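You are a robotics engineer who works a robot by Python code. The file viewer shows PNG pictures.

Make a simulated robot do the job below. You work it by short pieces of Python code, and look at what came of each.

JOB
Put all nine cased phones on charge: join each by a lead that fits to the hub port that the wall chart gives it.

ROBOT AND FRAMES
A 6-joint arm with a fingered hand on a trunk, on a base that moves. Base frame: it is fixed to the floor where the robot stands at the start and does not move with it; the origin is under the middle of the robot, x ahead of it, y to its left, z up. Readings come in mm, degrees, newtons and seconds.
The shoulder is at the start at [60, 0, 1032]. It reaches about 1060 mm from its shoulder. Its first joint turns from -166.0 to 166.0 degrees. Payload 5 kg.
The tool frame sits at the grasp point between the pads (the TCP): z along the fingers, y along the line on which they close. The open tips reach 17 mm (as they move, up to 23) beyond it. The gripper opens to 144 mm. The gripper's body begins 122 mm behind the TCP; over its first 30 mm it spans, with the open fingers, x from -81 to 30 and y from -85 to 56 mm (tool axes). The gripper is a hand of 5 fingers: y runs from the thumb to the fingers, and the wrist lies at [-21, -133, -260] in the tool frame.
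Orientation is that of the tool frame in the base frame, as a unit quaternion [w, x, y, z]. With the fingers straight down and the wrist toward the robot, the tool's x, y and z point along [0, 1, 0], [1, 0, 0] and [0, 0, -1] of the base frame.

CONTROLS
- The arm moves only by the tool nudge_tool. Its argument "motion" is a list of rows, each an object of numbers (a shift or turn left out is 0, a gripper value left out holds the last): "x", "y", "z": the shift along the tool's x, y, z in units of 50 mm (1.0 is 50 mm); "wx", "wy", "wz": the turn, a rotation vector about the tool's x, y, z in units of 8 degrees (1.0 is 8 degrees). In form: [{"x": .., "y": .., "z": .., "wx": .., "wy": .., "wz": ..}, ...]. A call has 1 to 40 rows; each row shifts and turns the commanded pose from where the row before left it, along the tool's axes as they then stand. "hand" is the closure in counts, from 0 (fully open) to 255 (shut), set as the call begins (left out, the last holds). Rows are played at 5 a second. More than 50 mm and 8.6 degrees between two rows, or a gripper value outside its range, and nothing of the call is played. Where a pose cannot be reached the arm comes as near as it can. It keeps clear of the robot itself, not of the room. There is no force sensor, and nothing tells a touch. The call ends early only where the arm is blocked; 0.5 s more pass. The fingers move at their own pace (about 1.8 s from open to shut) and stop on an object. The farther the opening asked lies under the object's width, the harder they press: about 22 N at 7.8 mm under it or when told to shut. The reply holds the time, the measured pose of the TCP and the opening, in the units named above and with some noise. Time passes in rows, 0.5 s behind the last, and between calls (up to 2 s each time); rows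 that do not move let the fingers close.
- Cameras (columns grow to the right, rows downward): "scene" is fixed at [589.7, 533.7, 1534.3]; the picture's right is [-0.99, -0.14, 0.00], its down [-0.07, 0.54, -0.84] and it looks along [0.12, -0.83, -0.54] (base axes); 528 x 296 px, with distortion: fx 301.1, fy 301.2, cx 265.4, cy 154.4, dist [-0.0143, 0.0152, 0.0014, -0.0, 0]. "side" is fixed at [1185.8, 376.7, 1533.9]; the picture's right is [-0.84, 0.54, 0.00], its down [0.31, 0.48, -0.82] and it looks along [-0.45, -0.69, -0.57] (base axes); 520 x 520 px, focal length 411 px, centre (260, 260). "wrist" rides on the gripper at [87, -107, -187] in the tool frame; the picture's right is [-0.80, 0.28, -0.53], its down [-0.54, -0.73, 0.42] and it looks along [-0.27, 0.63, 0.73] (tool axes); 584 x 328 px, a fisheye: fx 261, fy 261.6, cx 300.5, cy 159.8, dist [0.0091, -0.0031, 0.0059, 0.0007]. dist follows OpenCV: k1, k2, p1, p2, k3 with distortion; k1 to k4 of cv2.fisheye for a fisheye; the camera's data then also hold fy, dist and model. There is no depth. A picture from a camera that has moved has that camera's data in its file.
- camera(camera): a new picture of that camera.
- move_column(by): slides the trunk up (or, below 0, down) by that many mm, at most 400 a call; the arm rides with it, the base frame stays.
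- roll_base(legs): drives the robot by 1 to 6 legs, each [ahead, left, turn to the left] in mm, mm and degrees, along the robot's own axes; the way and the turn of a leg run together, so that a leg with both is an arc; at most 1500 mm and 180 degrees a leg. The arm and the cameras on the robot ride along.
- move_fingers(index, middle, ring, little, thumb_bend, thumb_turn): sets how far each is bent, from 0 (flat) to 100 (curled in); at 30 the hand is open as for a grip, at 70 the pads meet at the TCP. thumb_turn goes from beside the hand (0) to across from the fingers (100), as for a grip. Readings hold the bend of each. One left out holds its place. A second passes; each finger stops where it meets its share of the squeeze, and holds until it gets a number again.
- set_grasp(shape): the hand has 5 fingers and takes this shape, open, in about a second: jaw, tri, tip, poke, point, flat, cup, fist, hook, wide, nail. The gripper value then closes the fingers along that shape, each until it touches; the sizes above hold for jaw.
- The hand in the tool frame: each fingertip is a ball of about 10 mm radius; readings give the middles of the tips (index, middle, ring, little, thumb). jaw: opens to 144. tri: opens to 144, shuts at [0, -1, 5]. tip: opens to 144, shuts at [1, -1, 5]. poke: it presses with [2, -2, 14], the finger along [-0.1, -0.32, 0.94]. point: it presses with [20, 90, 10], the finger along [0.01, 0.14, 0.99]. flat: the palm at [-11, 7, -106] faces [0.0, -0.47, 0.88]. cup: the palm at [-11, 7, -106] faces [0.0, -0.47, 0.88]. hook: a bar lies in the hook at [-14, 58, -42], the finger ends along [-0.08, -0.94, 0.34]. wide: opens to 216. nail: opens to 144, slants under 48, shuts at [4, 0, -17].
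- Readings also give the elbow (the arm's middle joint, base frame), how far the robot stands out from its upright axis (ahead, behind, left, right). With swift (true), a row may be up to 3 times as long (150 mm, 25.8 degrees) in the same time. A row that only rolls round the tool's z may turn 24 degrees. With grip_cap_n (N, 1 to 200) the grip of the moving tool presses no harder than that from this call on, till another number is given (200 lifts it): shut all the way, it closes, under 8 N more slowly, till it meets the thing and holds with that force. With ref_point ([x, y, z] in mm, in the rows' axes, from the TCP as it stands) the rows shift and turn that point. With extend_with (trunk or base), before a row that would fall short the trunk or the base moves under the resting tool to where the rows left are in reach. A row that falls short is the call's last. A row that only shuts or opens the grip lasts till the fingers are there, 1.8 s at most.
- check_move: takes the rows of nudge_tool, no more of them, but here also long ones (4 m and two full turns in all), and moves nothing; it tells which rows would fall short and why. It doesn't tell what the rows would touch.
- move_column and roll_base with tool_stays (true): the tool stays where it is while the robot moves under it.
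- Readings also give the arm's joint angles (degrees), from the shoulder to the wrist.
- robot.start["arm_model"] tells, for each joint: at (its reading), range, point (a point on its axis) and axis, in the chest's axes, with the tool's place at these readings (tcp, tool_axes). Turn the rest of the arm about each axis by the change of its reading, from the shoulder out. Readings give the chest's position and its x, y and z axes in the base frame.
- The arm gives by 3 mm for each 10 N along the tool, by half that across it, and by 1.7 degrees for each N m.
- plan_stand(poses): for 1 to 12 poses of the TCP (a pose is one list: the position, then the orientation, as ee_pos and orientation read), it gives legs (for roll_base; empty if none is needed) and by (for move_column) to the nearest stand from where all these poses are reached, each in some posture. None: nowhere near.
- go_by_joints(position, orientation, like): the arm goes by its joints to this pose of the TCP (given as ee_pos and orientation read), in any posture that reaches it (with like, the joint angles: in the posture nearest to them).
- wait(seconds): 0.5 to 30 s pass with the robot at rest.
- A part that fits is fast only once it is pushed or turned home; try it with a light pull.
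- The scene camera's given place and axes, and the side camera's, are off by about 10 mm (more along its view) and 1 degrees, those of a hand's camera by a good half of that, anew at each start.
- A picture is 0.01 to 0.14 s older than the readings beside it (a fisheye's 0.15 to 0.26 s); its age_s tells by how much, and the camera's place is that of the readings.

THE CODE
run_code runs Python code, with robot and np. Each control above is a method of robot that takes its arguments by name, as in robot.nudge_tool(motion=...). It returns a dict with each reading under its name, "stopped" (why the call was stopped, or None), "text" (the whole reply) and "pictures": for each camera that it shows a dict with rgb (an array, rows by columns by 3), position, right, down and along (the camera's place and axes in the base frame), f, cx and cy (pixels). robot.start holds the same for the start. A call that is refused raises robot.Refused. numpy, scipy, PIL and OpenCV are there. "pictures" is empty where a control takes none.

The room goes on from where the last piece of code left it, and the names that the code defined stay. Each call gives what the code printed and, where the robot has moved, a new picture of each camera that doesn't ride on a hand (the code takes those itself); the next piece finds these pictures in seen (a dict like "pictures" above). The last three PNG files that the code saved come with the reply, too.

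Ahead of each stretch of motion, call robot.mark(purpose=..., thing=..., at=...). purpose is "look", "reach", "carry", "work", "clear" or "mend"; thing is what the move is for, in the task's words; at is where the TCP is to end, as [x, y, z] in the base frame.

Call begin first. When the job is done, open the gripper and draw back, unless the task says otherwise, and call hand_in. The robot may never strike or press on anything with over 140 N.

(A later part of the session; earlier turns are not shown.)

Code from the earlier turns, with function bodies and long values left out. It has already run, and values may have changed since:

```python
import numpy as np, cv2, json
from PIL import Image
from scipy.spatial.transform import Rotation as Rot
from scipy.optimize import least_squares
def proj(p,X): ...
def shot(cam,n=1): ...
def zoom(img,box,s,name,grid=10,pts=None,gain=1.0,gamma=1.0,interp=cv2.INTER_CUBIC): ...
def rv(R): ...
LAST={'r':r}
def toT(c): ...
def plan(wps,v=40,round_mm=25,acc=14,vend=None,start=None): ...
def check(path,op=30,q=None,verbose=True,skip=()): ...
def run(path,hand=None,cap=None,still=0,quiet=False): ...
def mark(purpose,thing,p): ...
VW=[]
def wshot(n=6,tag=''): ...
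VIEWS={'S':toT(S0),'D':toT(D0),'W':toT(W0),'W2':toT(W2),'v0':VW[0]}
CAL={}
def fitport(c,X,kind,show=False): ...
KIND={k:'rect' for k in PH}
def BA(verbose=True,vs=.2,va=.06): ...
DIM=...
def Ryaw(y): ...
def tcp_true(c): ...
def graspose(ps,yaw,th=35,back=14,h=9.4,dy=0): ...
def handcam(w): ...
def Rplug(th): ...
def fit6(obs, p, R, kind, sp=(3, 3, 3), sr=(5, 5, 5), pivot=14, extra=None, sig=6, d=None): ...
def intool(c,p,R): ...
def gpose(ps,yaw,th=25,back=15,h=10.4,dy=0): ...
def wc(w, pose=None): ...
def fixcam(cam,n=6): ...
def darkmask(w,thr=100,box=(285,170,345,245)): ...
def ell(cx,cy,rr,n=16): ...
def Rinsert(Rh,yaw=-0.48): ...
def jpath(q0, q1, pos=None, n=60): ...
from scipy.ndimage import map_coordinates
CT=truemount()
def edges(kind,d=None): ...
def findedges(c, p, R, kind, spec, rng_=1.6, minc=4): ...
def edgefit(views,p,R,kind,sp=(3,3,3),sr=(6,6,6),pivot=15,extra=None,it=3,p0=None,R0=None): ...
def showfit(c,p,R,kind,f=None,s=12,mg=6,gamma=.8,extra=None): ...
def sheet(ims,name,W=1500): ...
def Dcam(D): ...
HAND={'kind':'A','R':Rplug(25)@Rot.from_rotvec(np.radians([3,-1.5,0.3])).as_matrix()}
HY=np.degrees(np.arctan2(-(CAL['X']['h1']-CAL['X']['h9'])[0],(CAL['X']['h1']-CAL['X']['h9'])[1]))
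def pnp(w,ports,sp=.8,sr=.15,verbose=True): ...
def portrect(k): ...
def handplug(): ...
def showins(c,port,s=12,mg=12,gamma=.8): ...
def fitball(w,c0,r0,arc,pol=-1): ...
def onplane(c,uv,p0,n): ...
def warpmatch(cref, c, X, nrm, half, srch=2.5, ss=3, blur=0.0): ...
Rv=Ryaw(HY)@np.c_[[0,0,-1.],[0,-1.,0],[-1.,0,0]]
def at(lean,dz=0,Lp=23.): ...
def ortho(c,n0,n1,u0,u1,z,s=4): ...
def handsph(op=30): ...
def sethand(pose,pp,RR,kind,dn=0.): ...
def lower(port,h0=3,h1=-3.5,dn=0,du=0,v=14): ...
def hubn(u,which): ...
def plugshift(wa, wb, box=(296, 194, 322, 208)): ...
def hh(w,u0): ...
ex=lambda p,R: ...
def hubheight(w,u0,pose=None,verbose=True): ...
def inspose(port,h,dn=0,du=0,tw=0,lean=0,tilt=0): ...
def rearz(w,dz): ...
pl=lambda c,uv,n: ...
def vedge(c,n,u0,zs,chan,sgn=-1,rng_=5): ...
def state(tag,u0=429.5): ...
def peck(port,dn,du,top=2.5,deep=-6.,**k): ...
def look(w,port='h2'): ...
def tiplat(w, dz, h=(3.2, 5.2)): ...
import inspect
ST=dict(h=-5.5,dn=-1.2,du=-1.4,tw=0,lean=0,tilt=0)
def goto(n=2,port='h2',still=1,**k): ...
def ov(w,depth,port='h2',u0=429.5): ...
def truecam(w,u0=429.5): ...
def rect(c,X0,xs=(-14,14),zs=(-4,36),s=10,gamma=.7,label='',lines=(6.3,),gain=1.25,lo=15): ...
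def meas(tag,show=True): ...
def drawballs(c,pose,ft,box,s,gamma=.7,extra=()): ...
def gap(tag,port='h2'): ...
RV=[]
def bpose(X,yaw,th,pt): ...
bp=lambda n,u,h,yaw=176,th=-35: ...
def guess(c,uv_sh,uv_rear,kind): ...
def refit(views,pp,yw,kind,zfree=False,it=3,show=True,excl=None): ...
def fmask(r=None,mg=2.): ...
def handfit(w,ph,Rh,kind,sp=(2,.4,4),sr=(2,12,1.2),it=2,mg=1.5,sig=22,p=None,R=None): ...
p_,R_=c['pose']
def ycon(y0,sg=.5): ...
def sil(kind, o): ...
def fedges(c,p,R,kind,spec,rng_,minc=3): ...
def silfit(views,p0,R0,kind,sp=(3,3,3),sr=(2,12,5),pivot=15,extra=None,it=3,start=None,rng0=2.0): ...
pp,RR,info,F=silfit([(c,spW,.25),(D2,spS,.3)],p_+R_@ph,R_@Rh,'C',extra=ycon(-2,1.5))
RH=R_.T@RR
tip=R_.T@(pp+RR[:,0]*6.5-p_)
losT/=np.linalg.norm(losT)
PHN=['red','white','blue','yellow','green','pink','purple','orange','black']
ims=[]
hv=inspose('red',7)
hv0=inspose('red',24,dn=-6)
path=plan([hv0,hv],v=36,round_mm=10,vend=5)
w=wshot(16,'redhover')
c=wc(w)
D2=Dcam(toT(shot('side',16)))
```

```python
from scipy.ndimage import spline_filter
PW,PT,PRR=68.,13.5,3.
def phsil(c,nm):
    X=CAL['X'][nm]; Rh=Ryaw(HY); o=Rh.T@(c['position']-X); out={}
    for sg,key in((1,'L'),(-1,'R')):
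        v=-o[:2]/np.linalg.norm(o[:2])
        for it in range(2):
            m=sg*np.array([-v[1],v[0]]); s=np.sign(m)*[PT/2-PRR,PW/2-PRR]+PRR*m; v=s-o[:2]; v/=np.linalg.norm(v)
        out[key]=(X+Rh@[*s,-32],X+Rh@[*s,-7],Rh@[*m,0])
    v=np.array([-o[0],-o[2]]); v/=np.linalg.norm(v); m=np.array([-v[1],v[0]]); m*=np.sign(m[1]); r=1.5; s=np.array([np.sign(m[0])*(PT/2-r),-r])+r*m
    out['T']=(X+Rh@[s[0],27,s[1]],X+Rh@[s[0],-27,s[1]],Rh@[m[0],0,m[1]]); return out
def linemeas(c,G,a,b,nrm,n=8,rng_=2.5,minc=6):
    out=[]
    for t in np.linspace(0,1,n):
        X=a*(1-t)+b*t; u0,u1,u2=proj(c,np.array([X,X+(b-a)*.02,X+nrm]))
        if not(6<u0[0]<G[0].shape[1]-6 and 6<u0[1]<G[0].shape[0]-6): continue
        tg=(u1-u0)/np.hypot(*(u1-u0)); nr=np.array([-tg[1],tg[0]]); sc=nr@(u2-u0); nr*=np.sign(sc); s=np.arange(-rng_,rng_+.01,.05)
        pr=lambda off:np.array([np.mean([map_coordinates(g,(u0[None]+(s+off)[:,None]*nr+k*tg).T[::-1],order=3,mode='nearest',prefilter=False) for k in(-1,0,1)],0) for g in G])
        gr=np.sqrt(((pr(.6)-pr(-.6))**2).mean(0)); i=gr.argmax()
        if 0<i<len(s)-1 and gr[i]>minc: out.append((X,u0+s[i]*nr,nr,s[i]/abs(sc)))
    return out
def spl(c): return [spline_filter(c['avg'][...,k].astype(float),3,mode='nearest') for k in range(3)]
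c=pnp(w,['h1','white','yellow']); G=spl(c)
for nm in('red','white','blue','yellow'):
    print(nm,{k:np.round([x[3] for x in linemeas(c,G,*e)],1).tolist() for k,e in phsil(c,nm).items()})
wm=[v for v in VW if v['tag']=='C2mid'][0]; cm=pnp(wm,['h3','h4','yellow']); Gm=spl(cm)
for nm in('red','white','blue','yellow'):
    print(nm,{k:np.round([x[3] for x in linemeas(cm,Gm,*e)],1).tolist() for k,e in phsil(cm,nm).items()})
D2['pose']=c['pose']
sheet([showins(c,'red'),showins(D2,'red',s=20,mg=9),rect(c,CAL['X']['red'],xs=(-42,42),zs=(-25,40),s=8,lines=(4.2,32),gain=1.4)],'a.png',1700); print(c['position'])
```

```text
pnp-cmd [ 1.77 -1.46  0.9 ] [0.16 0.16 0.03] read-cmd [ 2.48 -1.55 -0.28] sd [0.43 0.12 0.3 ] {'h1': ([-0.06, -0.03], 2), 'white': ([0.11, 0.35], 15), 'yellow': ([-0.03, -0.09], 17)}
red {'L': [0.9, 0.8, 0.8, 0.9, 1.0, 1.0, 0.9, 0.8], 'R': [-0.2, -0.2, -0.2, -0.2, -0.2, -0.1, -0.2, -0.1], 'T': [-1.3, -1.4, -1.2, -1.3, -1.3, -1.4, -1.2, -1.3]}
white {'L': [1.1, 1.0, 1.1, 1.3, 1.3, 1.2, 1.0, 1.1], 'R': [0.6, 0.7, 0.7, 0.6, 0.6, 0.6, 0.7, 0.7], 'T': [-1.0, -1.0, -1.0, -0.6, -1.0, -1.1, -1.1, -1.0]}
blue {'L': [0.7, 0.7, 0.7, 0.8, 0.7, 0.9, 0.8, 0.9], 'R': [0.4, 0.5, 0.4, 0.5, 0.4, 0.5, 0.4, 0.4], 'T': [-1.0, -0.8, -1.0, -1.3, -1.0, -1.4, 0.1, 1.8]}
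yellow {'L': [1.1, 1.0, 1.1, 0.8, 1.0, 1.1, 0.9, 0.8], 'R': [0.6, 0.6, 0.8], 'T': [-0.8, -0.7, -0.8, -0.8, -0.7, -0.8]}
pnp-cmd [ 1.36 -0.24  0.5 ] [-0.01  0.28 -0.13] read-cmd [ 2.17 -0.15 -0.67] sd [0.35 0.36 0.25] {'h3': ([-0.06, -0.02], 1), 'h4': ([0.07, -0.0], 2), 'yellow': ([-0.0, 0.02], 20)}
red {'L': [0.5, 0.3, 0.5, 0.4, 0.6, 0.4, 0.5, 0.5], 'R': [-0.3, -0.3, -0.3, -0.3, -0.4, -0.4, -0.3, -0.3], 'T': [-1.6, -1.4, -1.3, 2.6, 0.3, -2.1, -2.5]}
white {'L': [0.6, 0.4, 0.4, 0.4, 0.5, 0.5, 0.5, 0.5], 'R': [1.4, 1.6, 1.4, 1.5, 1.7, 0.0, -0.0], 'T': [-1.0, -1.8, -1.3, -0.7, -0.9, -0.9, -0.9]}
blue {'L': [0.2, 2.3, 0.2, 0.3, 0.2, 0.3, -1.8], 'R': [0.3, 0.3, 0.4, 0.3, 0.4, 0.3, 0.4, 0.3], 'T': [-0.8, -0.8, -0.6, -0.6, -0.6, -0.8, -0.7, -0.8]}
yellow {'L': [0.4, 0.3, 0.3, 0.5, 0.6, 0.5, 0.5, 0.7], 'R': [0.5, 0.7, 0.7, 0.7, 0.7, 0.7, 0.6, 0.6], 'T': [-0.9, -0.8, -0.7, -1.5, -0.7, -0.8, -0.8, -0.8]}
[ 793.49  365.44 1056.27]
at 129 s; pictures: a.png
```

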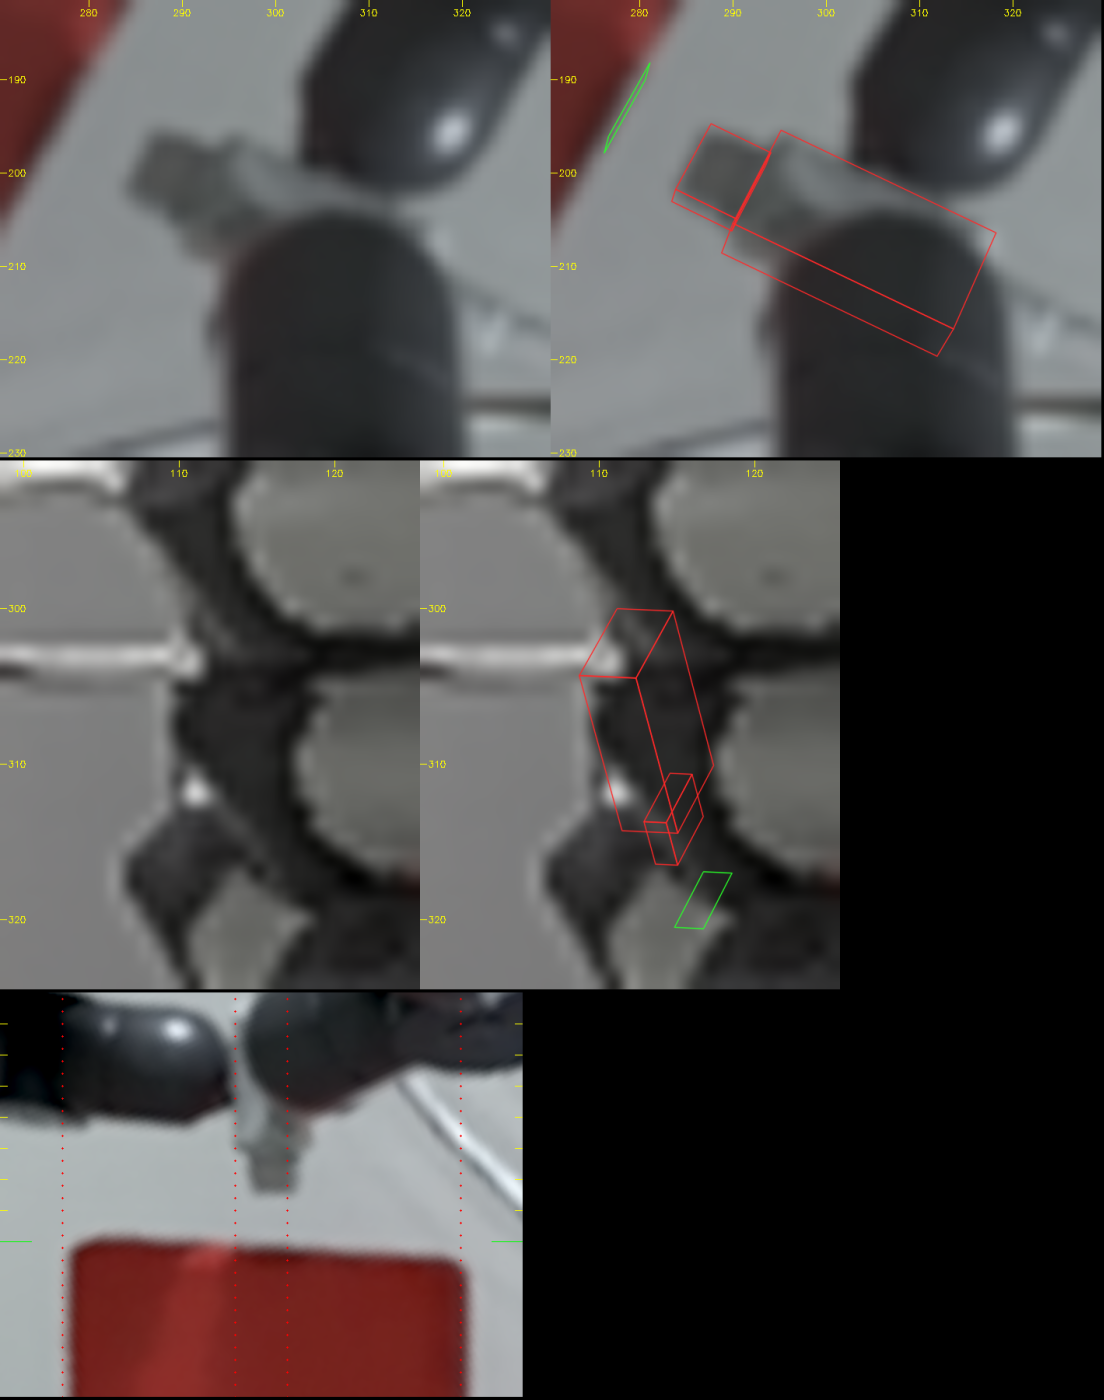

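```python
PW=69.2; CAL['X']['red']=CAL['X']['red']+[-0.2,0.35,-0.3]
def locate(w,ports,phones,verbose=True,sp=1.0,sr=.15,extra=None):
    p0,R0=w['cmd']; pm,Rm=wc(w)['pose']; pc=(p0+2*pm)/3; Rc=Rot.from_matrix([R0,Rm]).mean().as_matrix()
    un=lambda v:(pc+v[:3],Rot.from_rotvec(np.radians(v[3:])).as_matrix()@Rc); v=np.zeros(6); c=wc(w,un(v)); G=spl(c); ob={}
    for rep in range(2):
        for k in ports:
            if rep==0 or np.abs(v[:3]).max()>1:
                f=fitport(c,CAL['X'][k],KIND[k])
                if f is not None: ob[k]=f
        L={}
        for nm in phones:
            for k,(a,b,m) in phsil(c,nm).items():
                if k=='T': a=a-[0,0,.9]; b=b-[0,0,.9]
                o=linemeas(c,G,a,b,m,rng_=3 if rep==0 else 1.6)
                if len(o)>=4:
                    md=np.median([x[3] for x in o]); o=[x for x in o if abs(x[3]-md)<.3]
                    if len(o)>=4: L[nm+k]=o
        for k,(a,b,m) in (extra(c) if extra else {}).items():
            o=linemeas(c,G,a,b,m,rng_=3 if rep==0 else 1.6)
            if len(o)>=4:
                md=np.median([x[3] for x in o]); o=[x for x in o if abs(x[3]-md)<.3]
                if len(o)>=4: L[k]=o
        X=np.array([CAL['X'][k] for k in ob]).reshape(-1,3); uv=np.array([ob[k]['uv'] for k in ob]).reshape(-1,2); sg=np.array([.1 if k[0]=='h' else .25 for k in ob]).reshape(-1,1)
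        rob=lambda r:np.sign(r)*np.sqrt(np.log1p(r*r/4)*4)
        def lres(c): return np.array([np.mean(((proj(c,np.array([x[0] for x in o]))-np.array([x[1] for x in o]))*np.array([x[2] for x in o])).sum(1)) for o in L.values()])
        def res(v):
            c=wc(w,un(v)); return np.r_[rob(((proj(c,X)-uv)/sg).ravel()) if len(X) else [],rob(lres(c)/(.25 if rep else .6)),v[:3]/sp,v[3:]/sr]
        so=least_squares(res,v+1e-3); v=so.x; c=wc(w,un(v))
    c['err']=c['pose'][0]-p0
    if verbose: print('loc-cmd',c['err'],np.degrees(rv(c['pose'][1]@R0.T)),'read-cmd',pm-p0,'sd',np.sqrt(np.diag(np.linalg.inv(so.jac.T@so.jac)))[:3],{k:e.round(1).tolist() for k,e in zip(ob,(proj(c,X)-uv) if len(X) else [])},{k:round(float(e),1) for k,e in zip(L,lres(c))})
    return c
def tipoff(c,port):
    p,R=c['pose']; o=p+R@HAND['tip']-CAL['X'][port]; los=CAL['X'][port]-c['position']; los[2]=0; los/=np.linalg.norm(los)
    print('tip-socket',o.round(2),'lat',round(o@[-los[1],los[0],0],2),'along',round(o@los,2),'plug rot',np.degrees(rv(R@HAND['R']@Rv.T)).round(1)); return o
c=locate(w,['h1','white','yellow'],['red','white','blue','yellow']); o=tipoff(c,'red')
ST.update(h=7,dn=0,du=0,tw=0,lean=0,tilt=0)
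goto(2,'red',still=0,h=1.0,dn=-o[0]-.2,du=-o[1]+.1)
w=wshot(12,'redlow'); c=locate(w,['h1','white','yellow'],['red','white','blue','yellow']); o=tipoff(c,'red')
sheet([showins(c,'red'),rect(c,CAL['X']['red'],zs=(-6,30),s=14,lines=(4.2,),gain=1.4)],'a.png',1700)
```

```text
loc-cmd [ 1.76 -1.66  0.96] [ 0.14  0.16 -0.04] read-cmd [ 2.48 -1.55 -0.28] sd [0.21 0.11 0.15] {'h1': [-0.0, -0.0], 'white': [0.1, 0.3], 'yellow': [0.1, -0.3]} {'redL': 0.2, 'redR': 0.2, 'redT': 0.0, 'whiteL': -0.8, 'whiteR': -0.3, 'whiteT': 0.2, 'blueL': -0.0, 'blueR': -0.1, 'blueT': -0.0, 'yellowL': -0.4, 'yellowT': -0.2}
tip-socket [ 1.9  -1.96  8.27] lat -2.64 along 0.7 plug rot [ 0.1  0.2 -0. ]
loc-cmd [ 1.85 -1.44  1.3 ] [ 0.15  0.12 -0.05] read-cmd [ 2.35 -1.68  0.15] sd [0.2  0.1  0.15] {'h1': [-0.0, -0.0], 'white': [0.1, 0.1], 'yellow': [0.1, -0.3]} {'redL': 0.2, 'redR': 0.2, 'redT': 0.0, 'whiteL': -0.8, 'whiteR': -0.2, 'whiteT': 0.3, 'blueL': -0.0, 'blueR': -0.0, 'blueT': -0.0, 'yellowL': -0.6, 'yellowT': -0.2}
tip-socket [-0.3   0.67  2.31] lat 0.74 along 0.06 plug rot [ 0.1  0.1 -0.1]
at 130 s; pictures: scene, side, a.png
```

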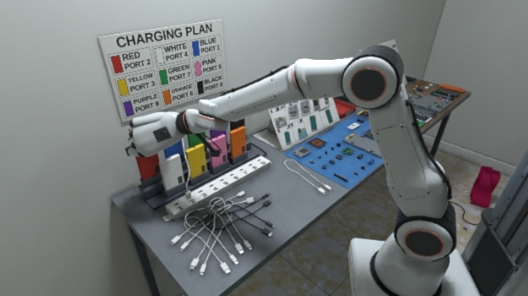

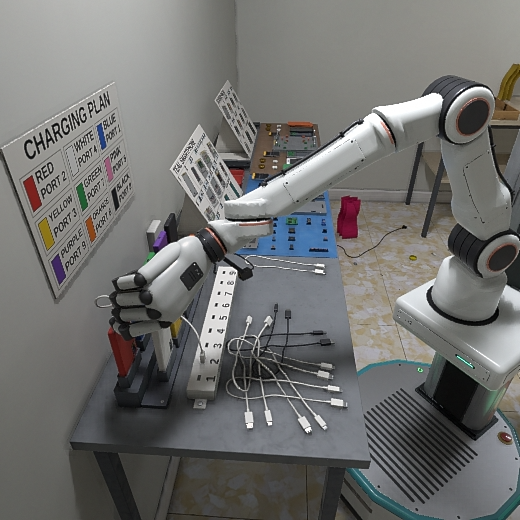

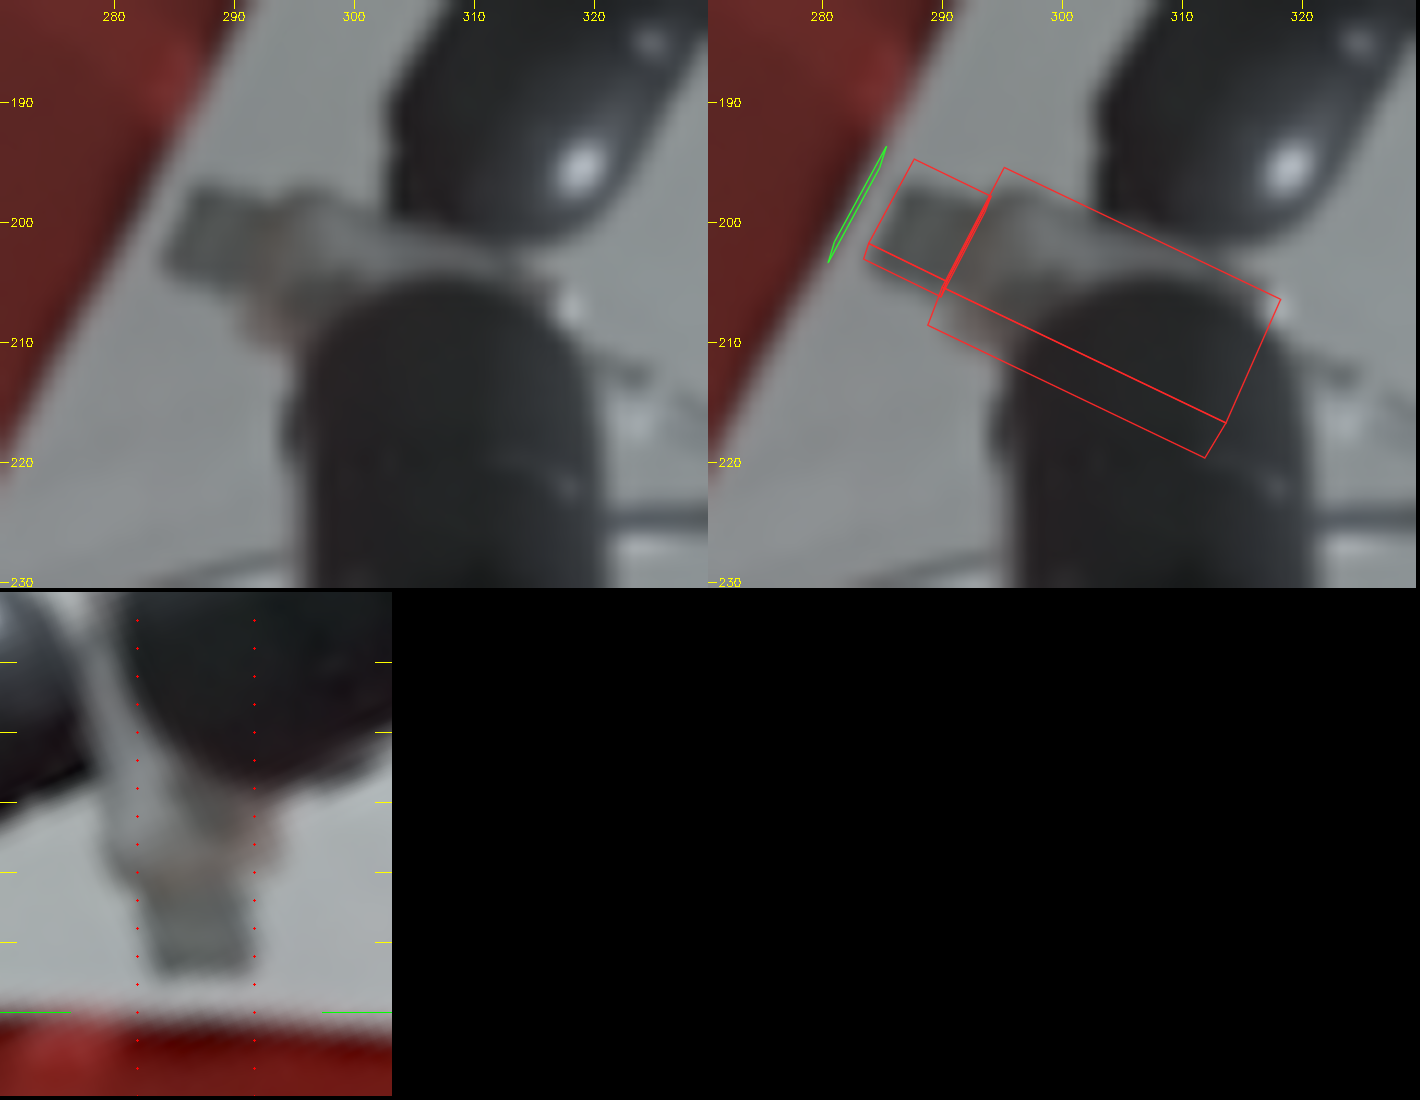

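```python
SPW={'C':[('mF',.2,.85,0),('mN',.2,.85,0),('mE',.1,.9,0),('bF',.72,.92,0),('bN',.78,.92,0)],'A':[('mF',.15,.85,0),('mN',.15,.85,0),('mE',.1,.9,0),('bF',.72,.92,0),('bN',.78,.92,0)]}
def rehand(w,spec=None,sp=(1.,.35,.35),sr=(.5,2.5,6),update=True):
    k=HAND['kind']; ph,Rh=handplug(); hc=handcam(w)
    p,R,info,F=silfit([(hc,spec or SPW[k],.25)],ph,Rh,k,sp=sp,sr=sr,pivot=16,rng0=2.2)
    if update: HAND['R']=R; HAND['tip']=p+R[:,0]*DIM[k]['l']
    print('rehand',info['v'],info['res'],'tip',(p+R[:,0]*DIM[k]['l']).round(2),'rot',np.degrees(rv(Rplug(20).T@R)).round(1)); return showfit(hc,p,R,k,F[0],s=14,mg=7)
im=rehand(w); o=tipoff(c,'red'); e=c['err']; sheet([im],'a.png',1700)
```

```text
rehand [-0.44 -0.36  0.24 -0.    0.43  3.77  0.21] [{'mF': (4, -0.22), 'mN': (4, -0.03), 'mE': (4, -0.01), 'bF': (5, 0.22), 'bN': (3, 0.16)}] tip [19.42  0.58  2.61] rot [-0.2  2.3 -2.6]
tip-socket [-0.38 -0.45  2.79] lat -0.21 along -0.55 plug rot [-3.6 -0.3 -0. ]
at 130 s; pictures: a.png
```

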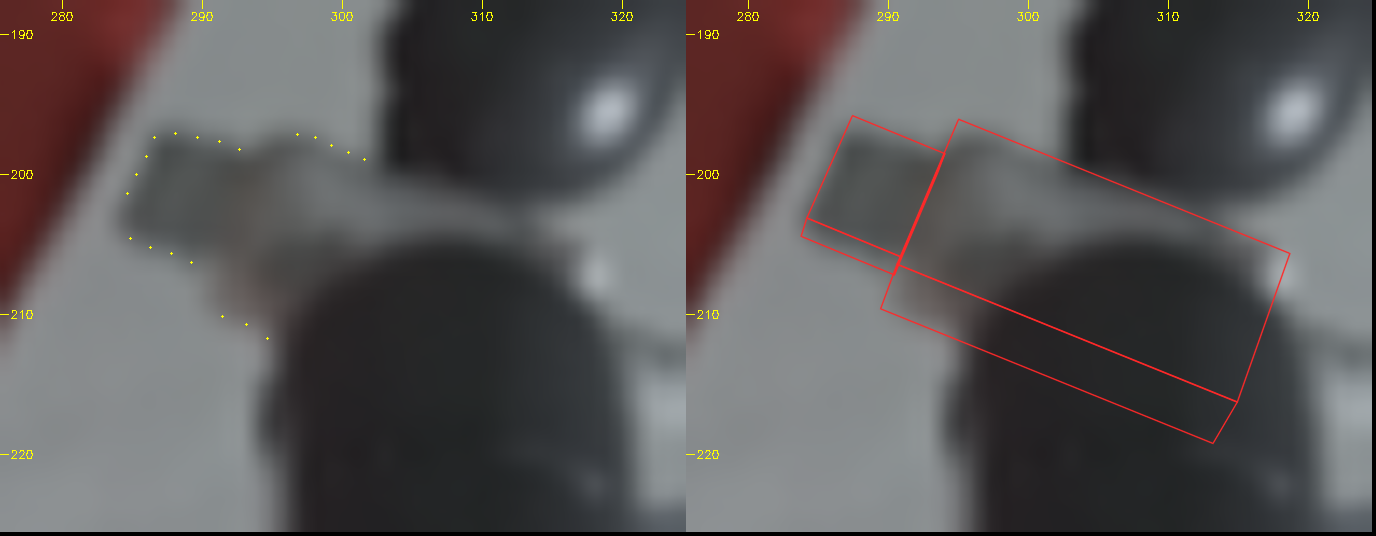

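```python
HAND['R']=HAND['R']@Rot.from_rotvec(np.radians([0,0,1.2])).as_matrix()
ST.update(h=1.0,dn=-e[0],du=-e[1]+.2,tilt=0)
mark('work','phone plug into the red phone',inspose('red',-8,ST['dn'],ST['du'])[0])
run(plan([inspose('red',**ST)],v=14,acc=14),still=1,quiet=True)
def step(tag,port,ports,phones,fit=False,lines=None):
    w=wshot(12,tag); c=locate(w,ports,phones,verbose=False); k=HAND['kind']
    print(tag,{a:round(float(b),1) for a,b in ST.items()},'err',c['err'].round(2),'w',LAST['r']['gripper_width'],LAST['r']['fingertips'][0],LAST['r']['fingertips'][4])
    if fit: rehand(w)
    o=tipoff(c,port); RV.append(rect(c,CAL['X'][port],zs=(-5,34),s=10,lines=lines or {'C':(4.2,),'A':(6.3,),'B':(2.75,)}[k],gain=1.4,label=tag)); sheet(RV[-6:],'a.png',1700); return w,c,o
RV=[]; LM=(['h1','white','yellow'],['red','white','blue','yellow'])
w,c,o=step('r0','red',*LM,fit=True)
if np.hypot(o[0],o[1]-.2)<.9:
    goto(3,'red',h=-4.5,dn=ST['dn']-o[0],du=ST['du']-o[1]+.2); w,c,o=step('r1','red',*LM)
```

```text
r0 {'h': 1.0, 'dn': -1.8, 'du': 1.6, 'tw': 0.0, 'lean': 0.0, 'tilt': 0.0} err [ 1.57 -1.05 -0.09] w 4.0 [3.9, 11.4, -15.3] [3.7, -14.9, -17.8]
rehand [ 1.59 -0.04  0.05  0.02 -0.34  1.01  0.08] [{'mF': (4, -0.05), 'mN': (4, -0.1), 'mE': (4, 0.04), 'bF': (5, -0.0), 'bN': (3, 0.18)}] tip [20.97  0.26  3.05] rot [-0.2  2.  -0.4]
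tip-socket [-0.46  0.15 -0.68] lat 0.35 along -0.33 plug rot [-1.3  0.3  0. ]
r1 {'h': -4.5, 'dn': -1.4, 'du': 1.7, 'tw': 0.0, 'lean': 0.0, 'tilt': 0.0} err [ 1.78 -1.08  1.8 ] w 3.9 [3.9, 11.4, -15.3] [3.7, -14.9, -17.8]
tip-socket [ 0.35  0.67 -2.69] lat 0.42 along 0.63 plug rot [ 0.1  0.1 -0.1]
at 132 s; pictures: scene, side, a.png
```

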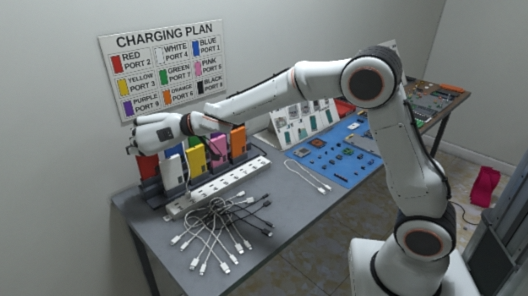

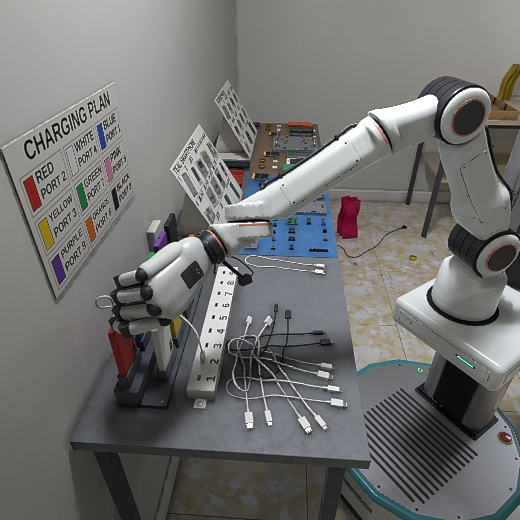

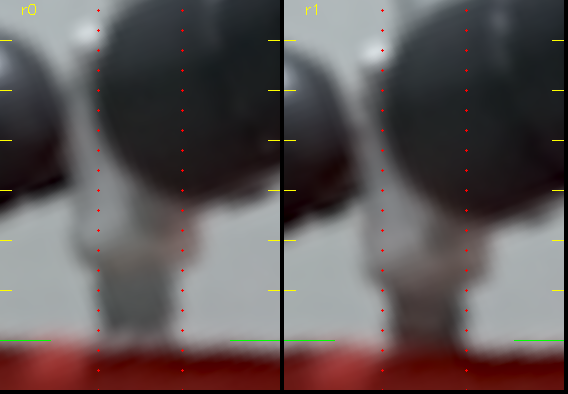

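```python
HAND['tip']=HAND['tip']-HAND['R'][:,0]*1.59; ST['h']+=1.59
goto(2,'red',h=ST['h']-3,du=ST['du']-.2); w,c,o=step('r2','red',*LM)
```

```text
r2 {'h': -5.9, 'dn': -1.4, 'du': 1.5, 'tw': 0.0, 'lean': 0.0, 'tilt': 0.0} err [ 1.63 -0.32  1.41] w 3.1 [3.9, 11.7, -15.1] [3.4, -14.5, -17.7]
tip-socket [ 0.27  1.21 -4.51] lat 0.93 along 0.81 plug rot [ 0.1 -0.1 -0.1]
at 133 s; pictures: scene, side, a.png
```

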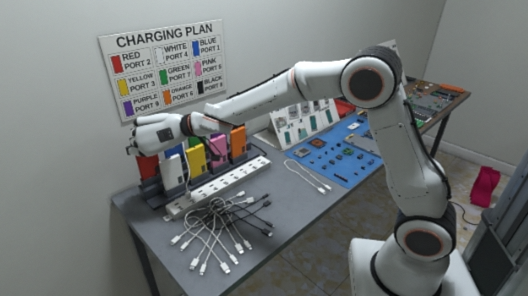

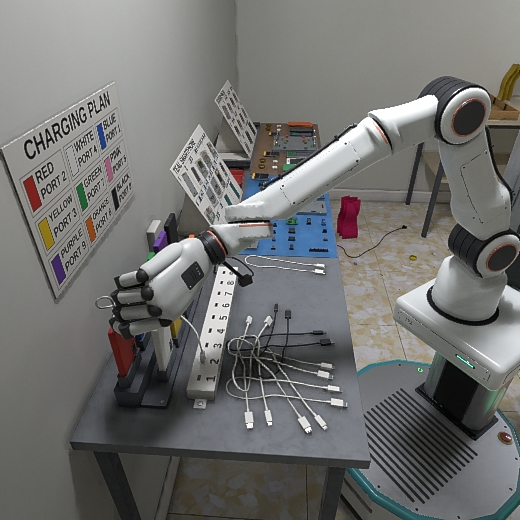

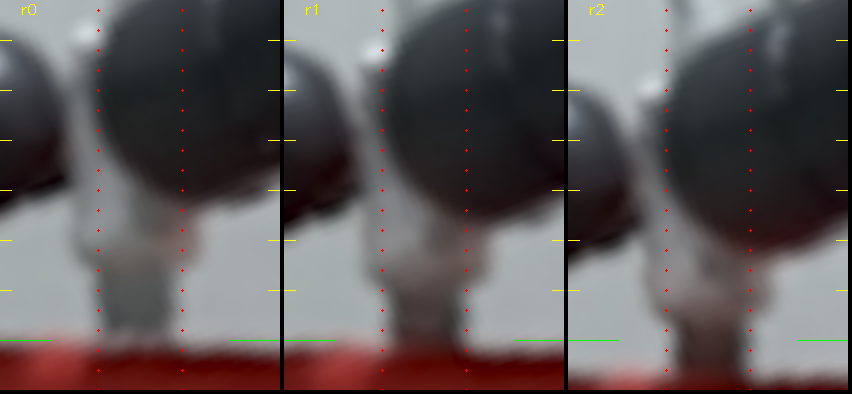

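```python
c=locate(w,*LM); G=spl(c)
for nm in('red','white','blue','yellow'):
    print(nm,{k:np.round([x[3] for x in linemeas(c,G,*e,rng_=6)],1).tolist() for k,e in phsil(c,nm).items()})
a=VW[-2]['avg']; b=w['avg']
Image.fromarray(cv2.resize(np.clip(np.dstack([a.mean(2),b.mean(2),b.mean(2)])*1.5,0,255).astype(np.uint8),None,fx=2.6,fy=2.6,interpolation=cv2.INTER_CUBIC)).save('w2.png')
D3=Dcam(toT(shot('side',16))); sheet([zoom(D2['avg'],(95,290,175,410),7,None),zoom(D3['avg'],(95,290,175,410),7,None)],'a.png',1700)
```

```text
loc-cmd [ 1.63 -0.32  1.41] [ 0.08 -0.07 -0.06] read-cmd [ 1.64 -0.01  2.6 ] sd [0.36 0.18 0.27] {'h1': [2.6, 0.0], 'white': [-0.0, -2.7]} {'redL': 0.2, 'redR': 0.1, 'whiteL': -0.7, 'whiteR': -0.3, 'blueL': 0.1, 'yellowL': -0.3}
red {'L': [-0.2, -0.2, -0.2, -0.2, -0.2, -0.2, -0.1, -0.4], 'R': [-0.1, -0.2, -0.0, -0.0, -0.2, -0.2, -0.0, -0.2], 'T': [-3.7, -3.5, -3.9, 4.0, -3.9, -3.5, -3.8, -3.5]}
white {'L': [3.5, 3.6, 3.6, 3.6, 3.6, 3.6, 3.7, 3.6], 'R': [0.2, 0.3, 0.3, 0.2, 0.2, 0.3, 0.2, -0.0], 'T': [-4.0, -4.0, -3.3]}
blue {'L': [-0.0, -0.1, -0.1, 0.0, 0.0, -0.0, -0.1, -0.1], 'R': [], 'T': [-3.6, -3.7, -3.6, -3.5, -3.4, -3.5]}
yellow {'L': [0.4, 0.4, 0.0, 0.3, 3.3, 2.5, 1.6], 'R': [], 'T': []}
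at 133 s; pictures: w2.png, a.png
```

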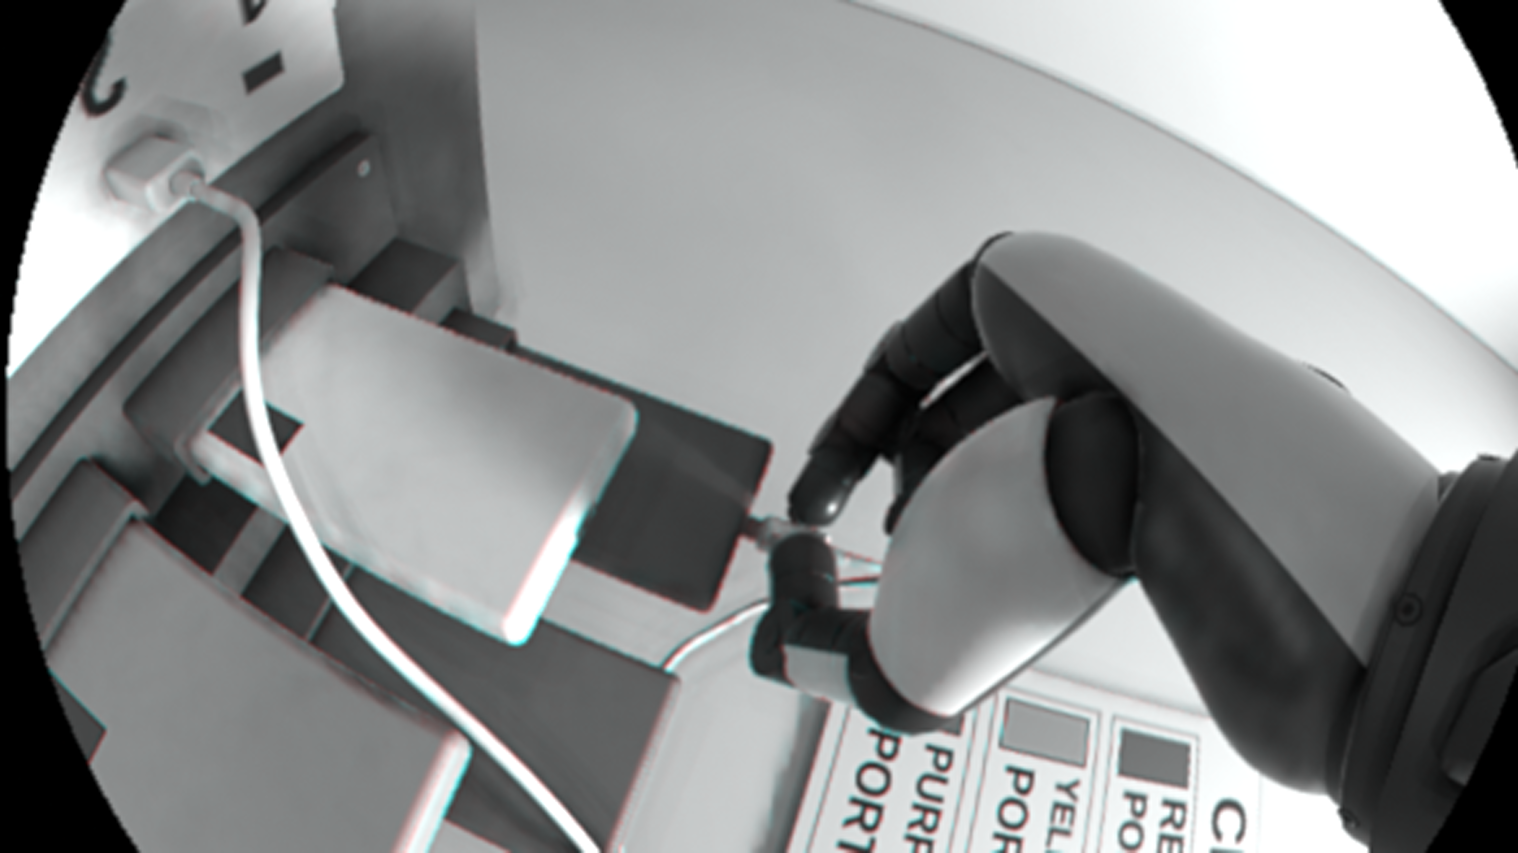

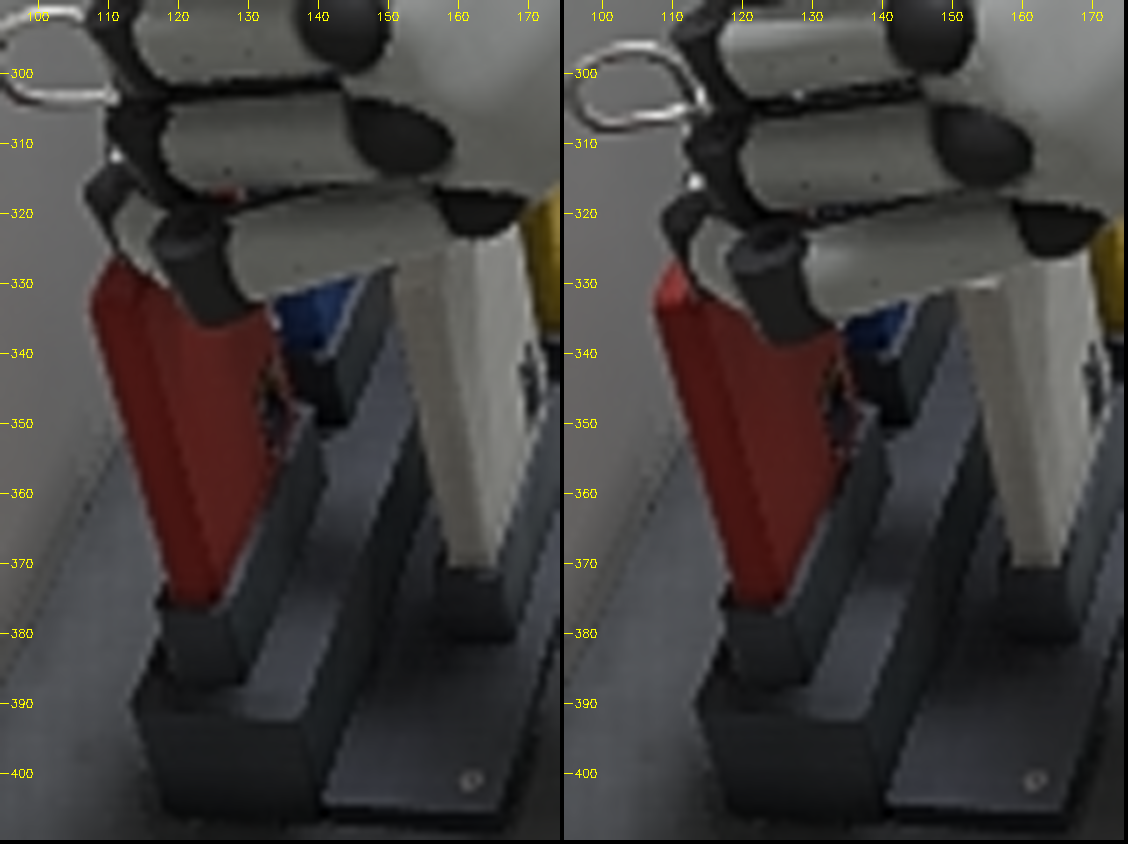

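```python
def locate(w,ports,phones,verbose=True,sp=1.2,sr=.15,extra=None):
    p0,R0=w['cmd']; pm,Rm=wc(w)['pose']; pc=(p0+3*pm)/4; Rc=Rot.from_matrix([R0,Rm]).mean().as_matrix()
    un=lambda v:(pc+v[:3],Rot.from_rotvec(np.radians(v[3:])).as_matrix()@Rc); v=np.zeros(6); c=wc(w,un(v)); G=spl(c); ob={}
    def lines(c):
        E={}
        for nm in phones:
            for k,(a,b,m) in phsil(c,nm).items(): E[nm+k]=(a-[0,0,.9*(k=='T')],b-[0,0,.9*(k=='T')],m)
        if extra: E.update(extra(c))
        return E
    for rep in range(3):
        if rep>0:
            for k in ports:
                if rep==1 or k not in ob:
                    f=fitport(c,CAL['X'][k],KIND[k])
                    if f is not None: ob[k]=f
        L={}
        for k,(a,b,m) in lines(c).items():
            o=linemeas(c,G,a,b,m,rng_=(5,2.5,1.5)[rep])
            if len(o)>=4:
                md=np.median([x[3] for x in o]); o=[x for x in o if abs(x[3]-md)<.35]
                if len(o)>=4: L[k]=o
        X=np.array([CAL['X'][k] for k in ob]).reshape(-1,3); uv=np.array([ob[k]['uv'] for k in ob]).reshape(-1,2); sg=np.array([.1 if k[0]=='h' else .25 for k in ob]).reshape(-1,1)
        rob=lambda r:np.sign(r)*np.sqrt(np.log1p(r*r/4)*4)
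        def lres(c): return np.array([np.mean(((proj(c,np.array([x[0] for x in o]))-np.array([x[1] for x in o]))*np.array([x[2] for x in o])).sum(1)) for o in L.values()])
        def res(v,k=1):
            c=wc(w,un(v)); return np.r_[rob(((proj(c,X)-uv)/sg/k).ravel()) if len(X) else [],rob(lres(c)/.25/k),v[:3]/sp/[1,1,2],v[3:]/sr]
        for k in((6,2.5) if rep==0 else (3,1)): so=least_squares(res,v+1e-3,args=(k,)); v=so.x
        c=wc(w,un(v))
    c['err']=c['pose'][0]-p0; c['n']=len(L)+2*len(ob); c['sd']=np.sqrt(np.diag(np.linalg.inv(so.jac.T@so.jac)))[:3]
    if verbose: print('loc-cmd',c['err'],np.degrees(rv(c['pose'][1]@R0.T)),'read-cmd',pm-p0,'sd',c['sd'],{k:e.round(1).tolist() for k,e in zip(ob,(proj(c,X)-uv) if len(X) else [])},{k:round(float(e),1) for k,e in zip(L,lres(c))})
    return c
c=locate(w,*LM); tipoff(c,'red'); RV[-1]=rect(c,CAL['X']['red'],zs=(-5,34),s=10,lines=(4.2,),gain=1.4,label='r2')
def repeck(port,ddn,ddu,up,h):
    a=dict(ST); ST.update(dn=a['dn']+ddn,du=a['du']+ddu,h=h)
    path=[inspose(port,**dict(a,h=up)),inspose(port,**dict(ST,h=up+.3)),inspose(port,**dict(ST,h=up))]+[inspose(port,**dict(ST,h=x)) for x in np.linspace(up,h,4)[1:]]
    run(path,quiet=True)
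repeck('red',1.05,.3,1.2,-4.8); w,c,o=step('r3','red',*LM)
```

```text
loc-cmd [ 1.81 -0.22  4.29] [ 0.05  0.11 -0.06] read-cmd [ 1.64 -0.01  2.6 ] sd [0.25 0.16 0.16] {'h1': [0.0, -0.0], 'white': [0.3, -1.3]} {'redL': 0.2, 'redR': 0.2, 'redT': -0.1, 'whiteL': -0.9, 'whiteR': -0.3, 'whiteT': 0.2, 'blueL': -0.0, 'blueT': -0.4, 'yellowL': -0.5}
tip-socket [ 0.39  1.29 -1.61] lat 0.95 along 0.96 plug rot [ 0.   0.1 -0.1]
r3 {'h': -4.8, 'dn': -0.3, 'du': 1.8, 'tw': 0.0, 'lean': 0.0, 'tilt': 0.0} err [ 1.59 -1.13  2.34] w 3.6 [3.9, 11.7, -15.1] [3.1, -14.1, -18.3]
tip-socket [ 1.22  0.69 -2.45] lat 0.02 along 1.4 plug rot [ 0.1  0.1 -0. ]
at 134 s; pictures: scene, side, a.png
```

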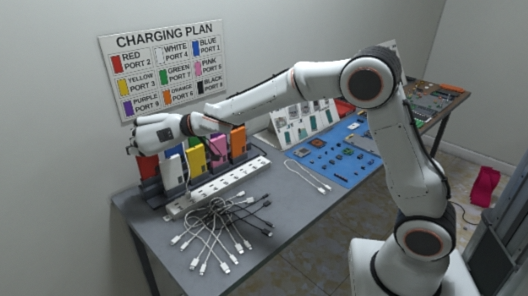

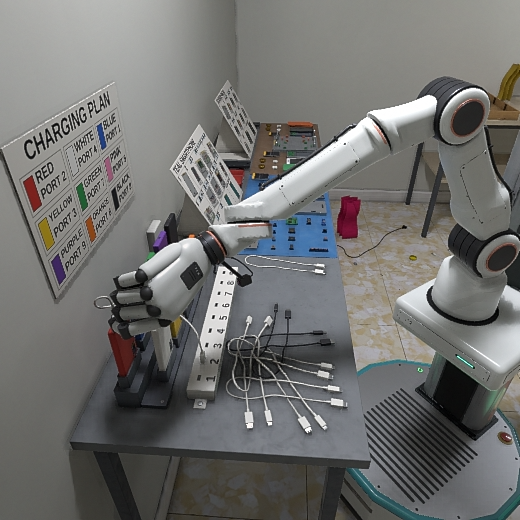

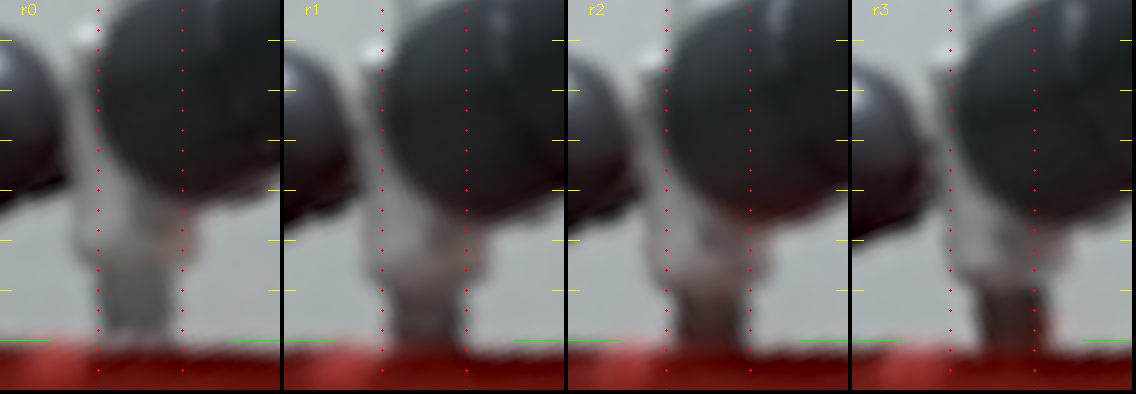

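```python
a=dict(ST); p1=[inspose('red',**dict(ST,h=0.)),inspose('red',**dict(ST,h=3.))]
ST.update(h=3,tw=34)
path=p1+plan([inspose('red',**ST)],v=42,acc=20,start=p1[-1]); check(path,6)
mark('look','phone plug over the red phone',path[-1][0]); run(path,quiet=True)
w=wshot(16,'rside'); c=locate(w,['h3','h1','white','yellow'],['red','white','blue','yellow']); D2=Dcam(toT(shot('side',32))); D2['pose']=c['pose']
im=rehand(w); tipoff(c,'red')
sheet([im,showins(D2,'red',s=24,mg=8)],'a.png',1700)
```

```text
rows 8 ikerr 0.0 qend [ 32.  37.  75. -78. -74.  17.] qmin [ 20.  23.  75. -78. -74. -18.] qmax [ 32.  37.  97. -54. -26.  17.] dq [ 3.  4.  6.  8. 10.  9.]
  clear {'wall': (62.9, 14, 7), 'front': (40.6, 76, 7), 'back': (7.8, 14, 5)}
loc-cmd [ 1.64 -1.15  0.68] [-0.13  0.36 -0.16] read-cmd [ 2.22 -1.29 -1.61] sd [0.15 0.19 0.17] {'h1': [-0.0, -0.0], 'white': [0.1, -0.5], 'yellow': [-0.1, -0.1]} {'redL': 0.0, 'redR': 0.4, 'redT': -0.1, 'blueL': -0.0, 'blueR': 0.3, 'yellowL': -0.2, 'yellowR': -0.4, 'yellowT': 0.7}
rehand [ 0.37  0.76 -0.44  0.03 -0.16 -3.79 -0.12] [{'mF': (3, 0.11), 'mN': (4, -0.11), 'bF': (4, -0.26), 'bN': (2, 0.54)}] tip [19.64  0.98  2.92] rot [-0.2  1.8 -4.2]
tip-socket [1.1  1.43 3.39] lat -0.32 along 1.77 plug rot [ 3.6  1.6 33.8]
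at 137 s; pictures: scene, side, a.png
```

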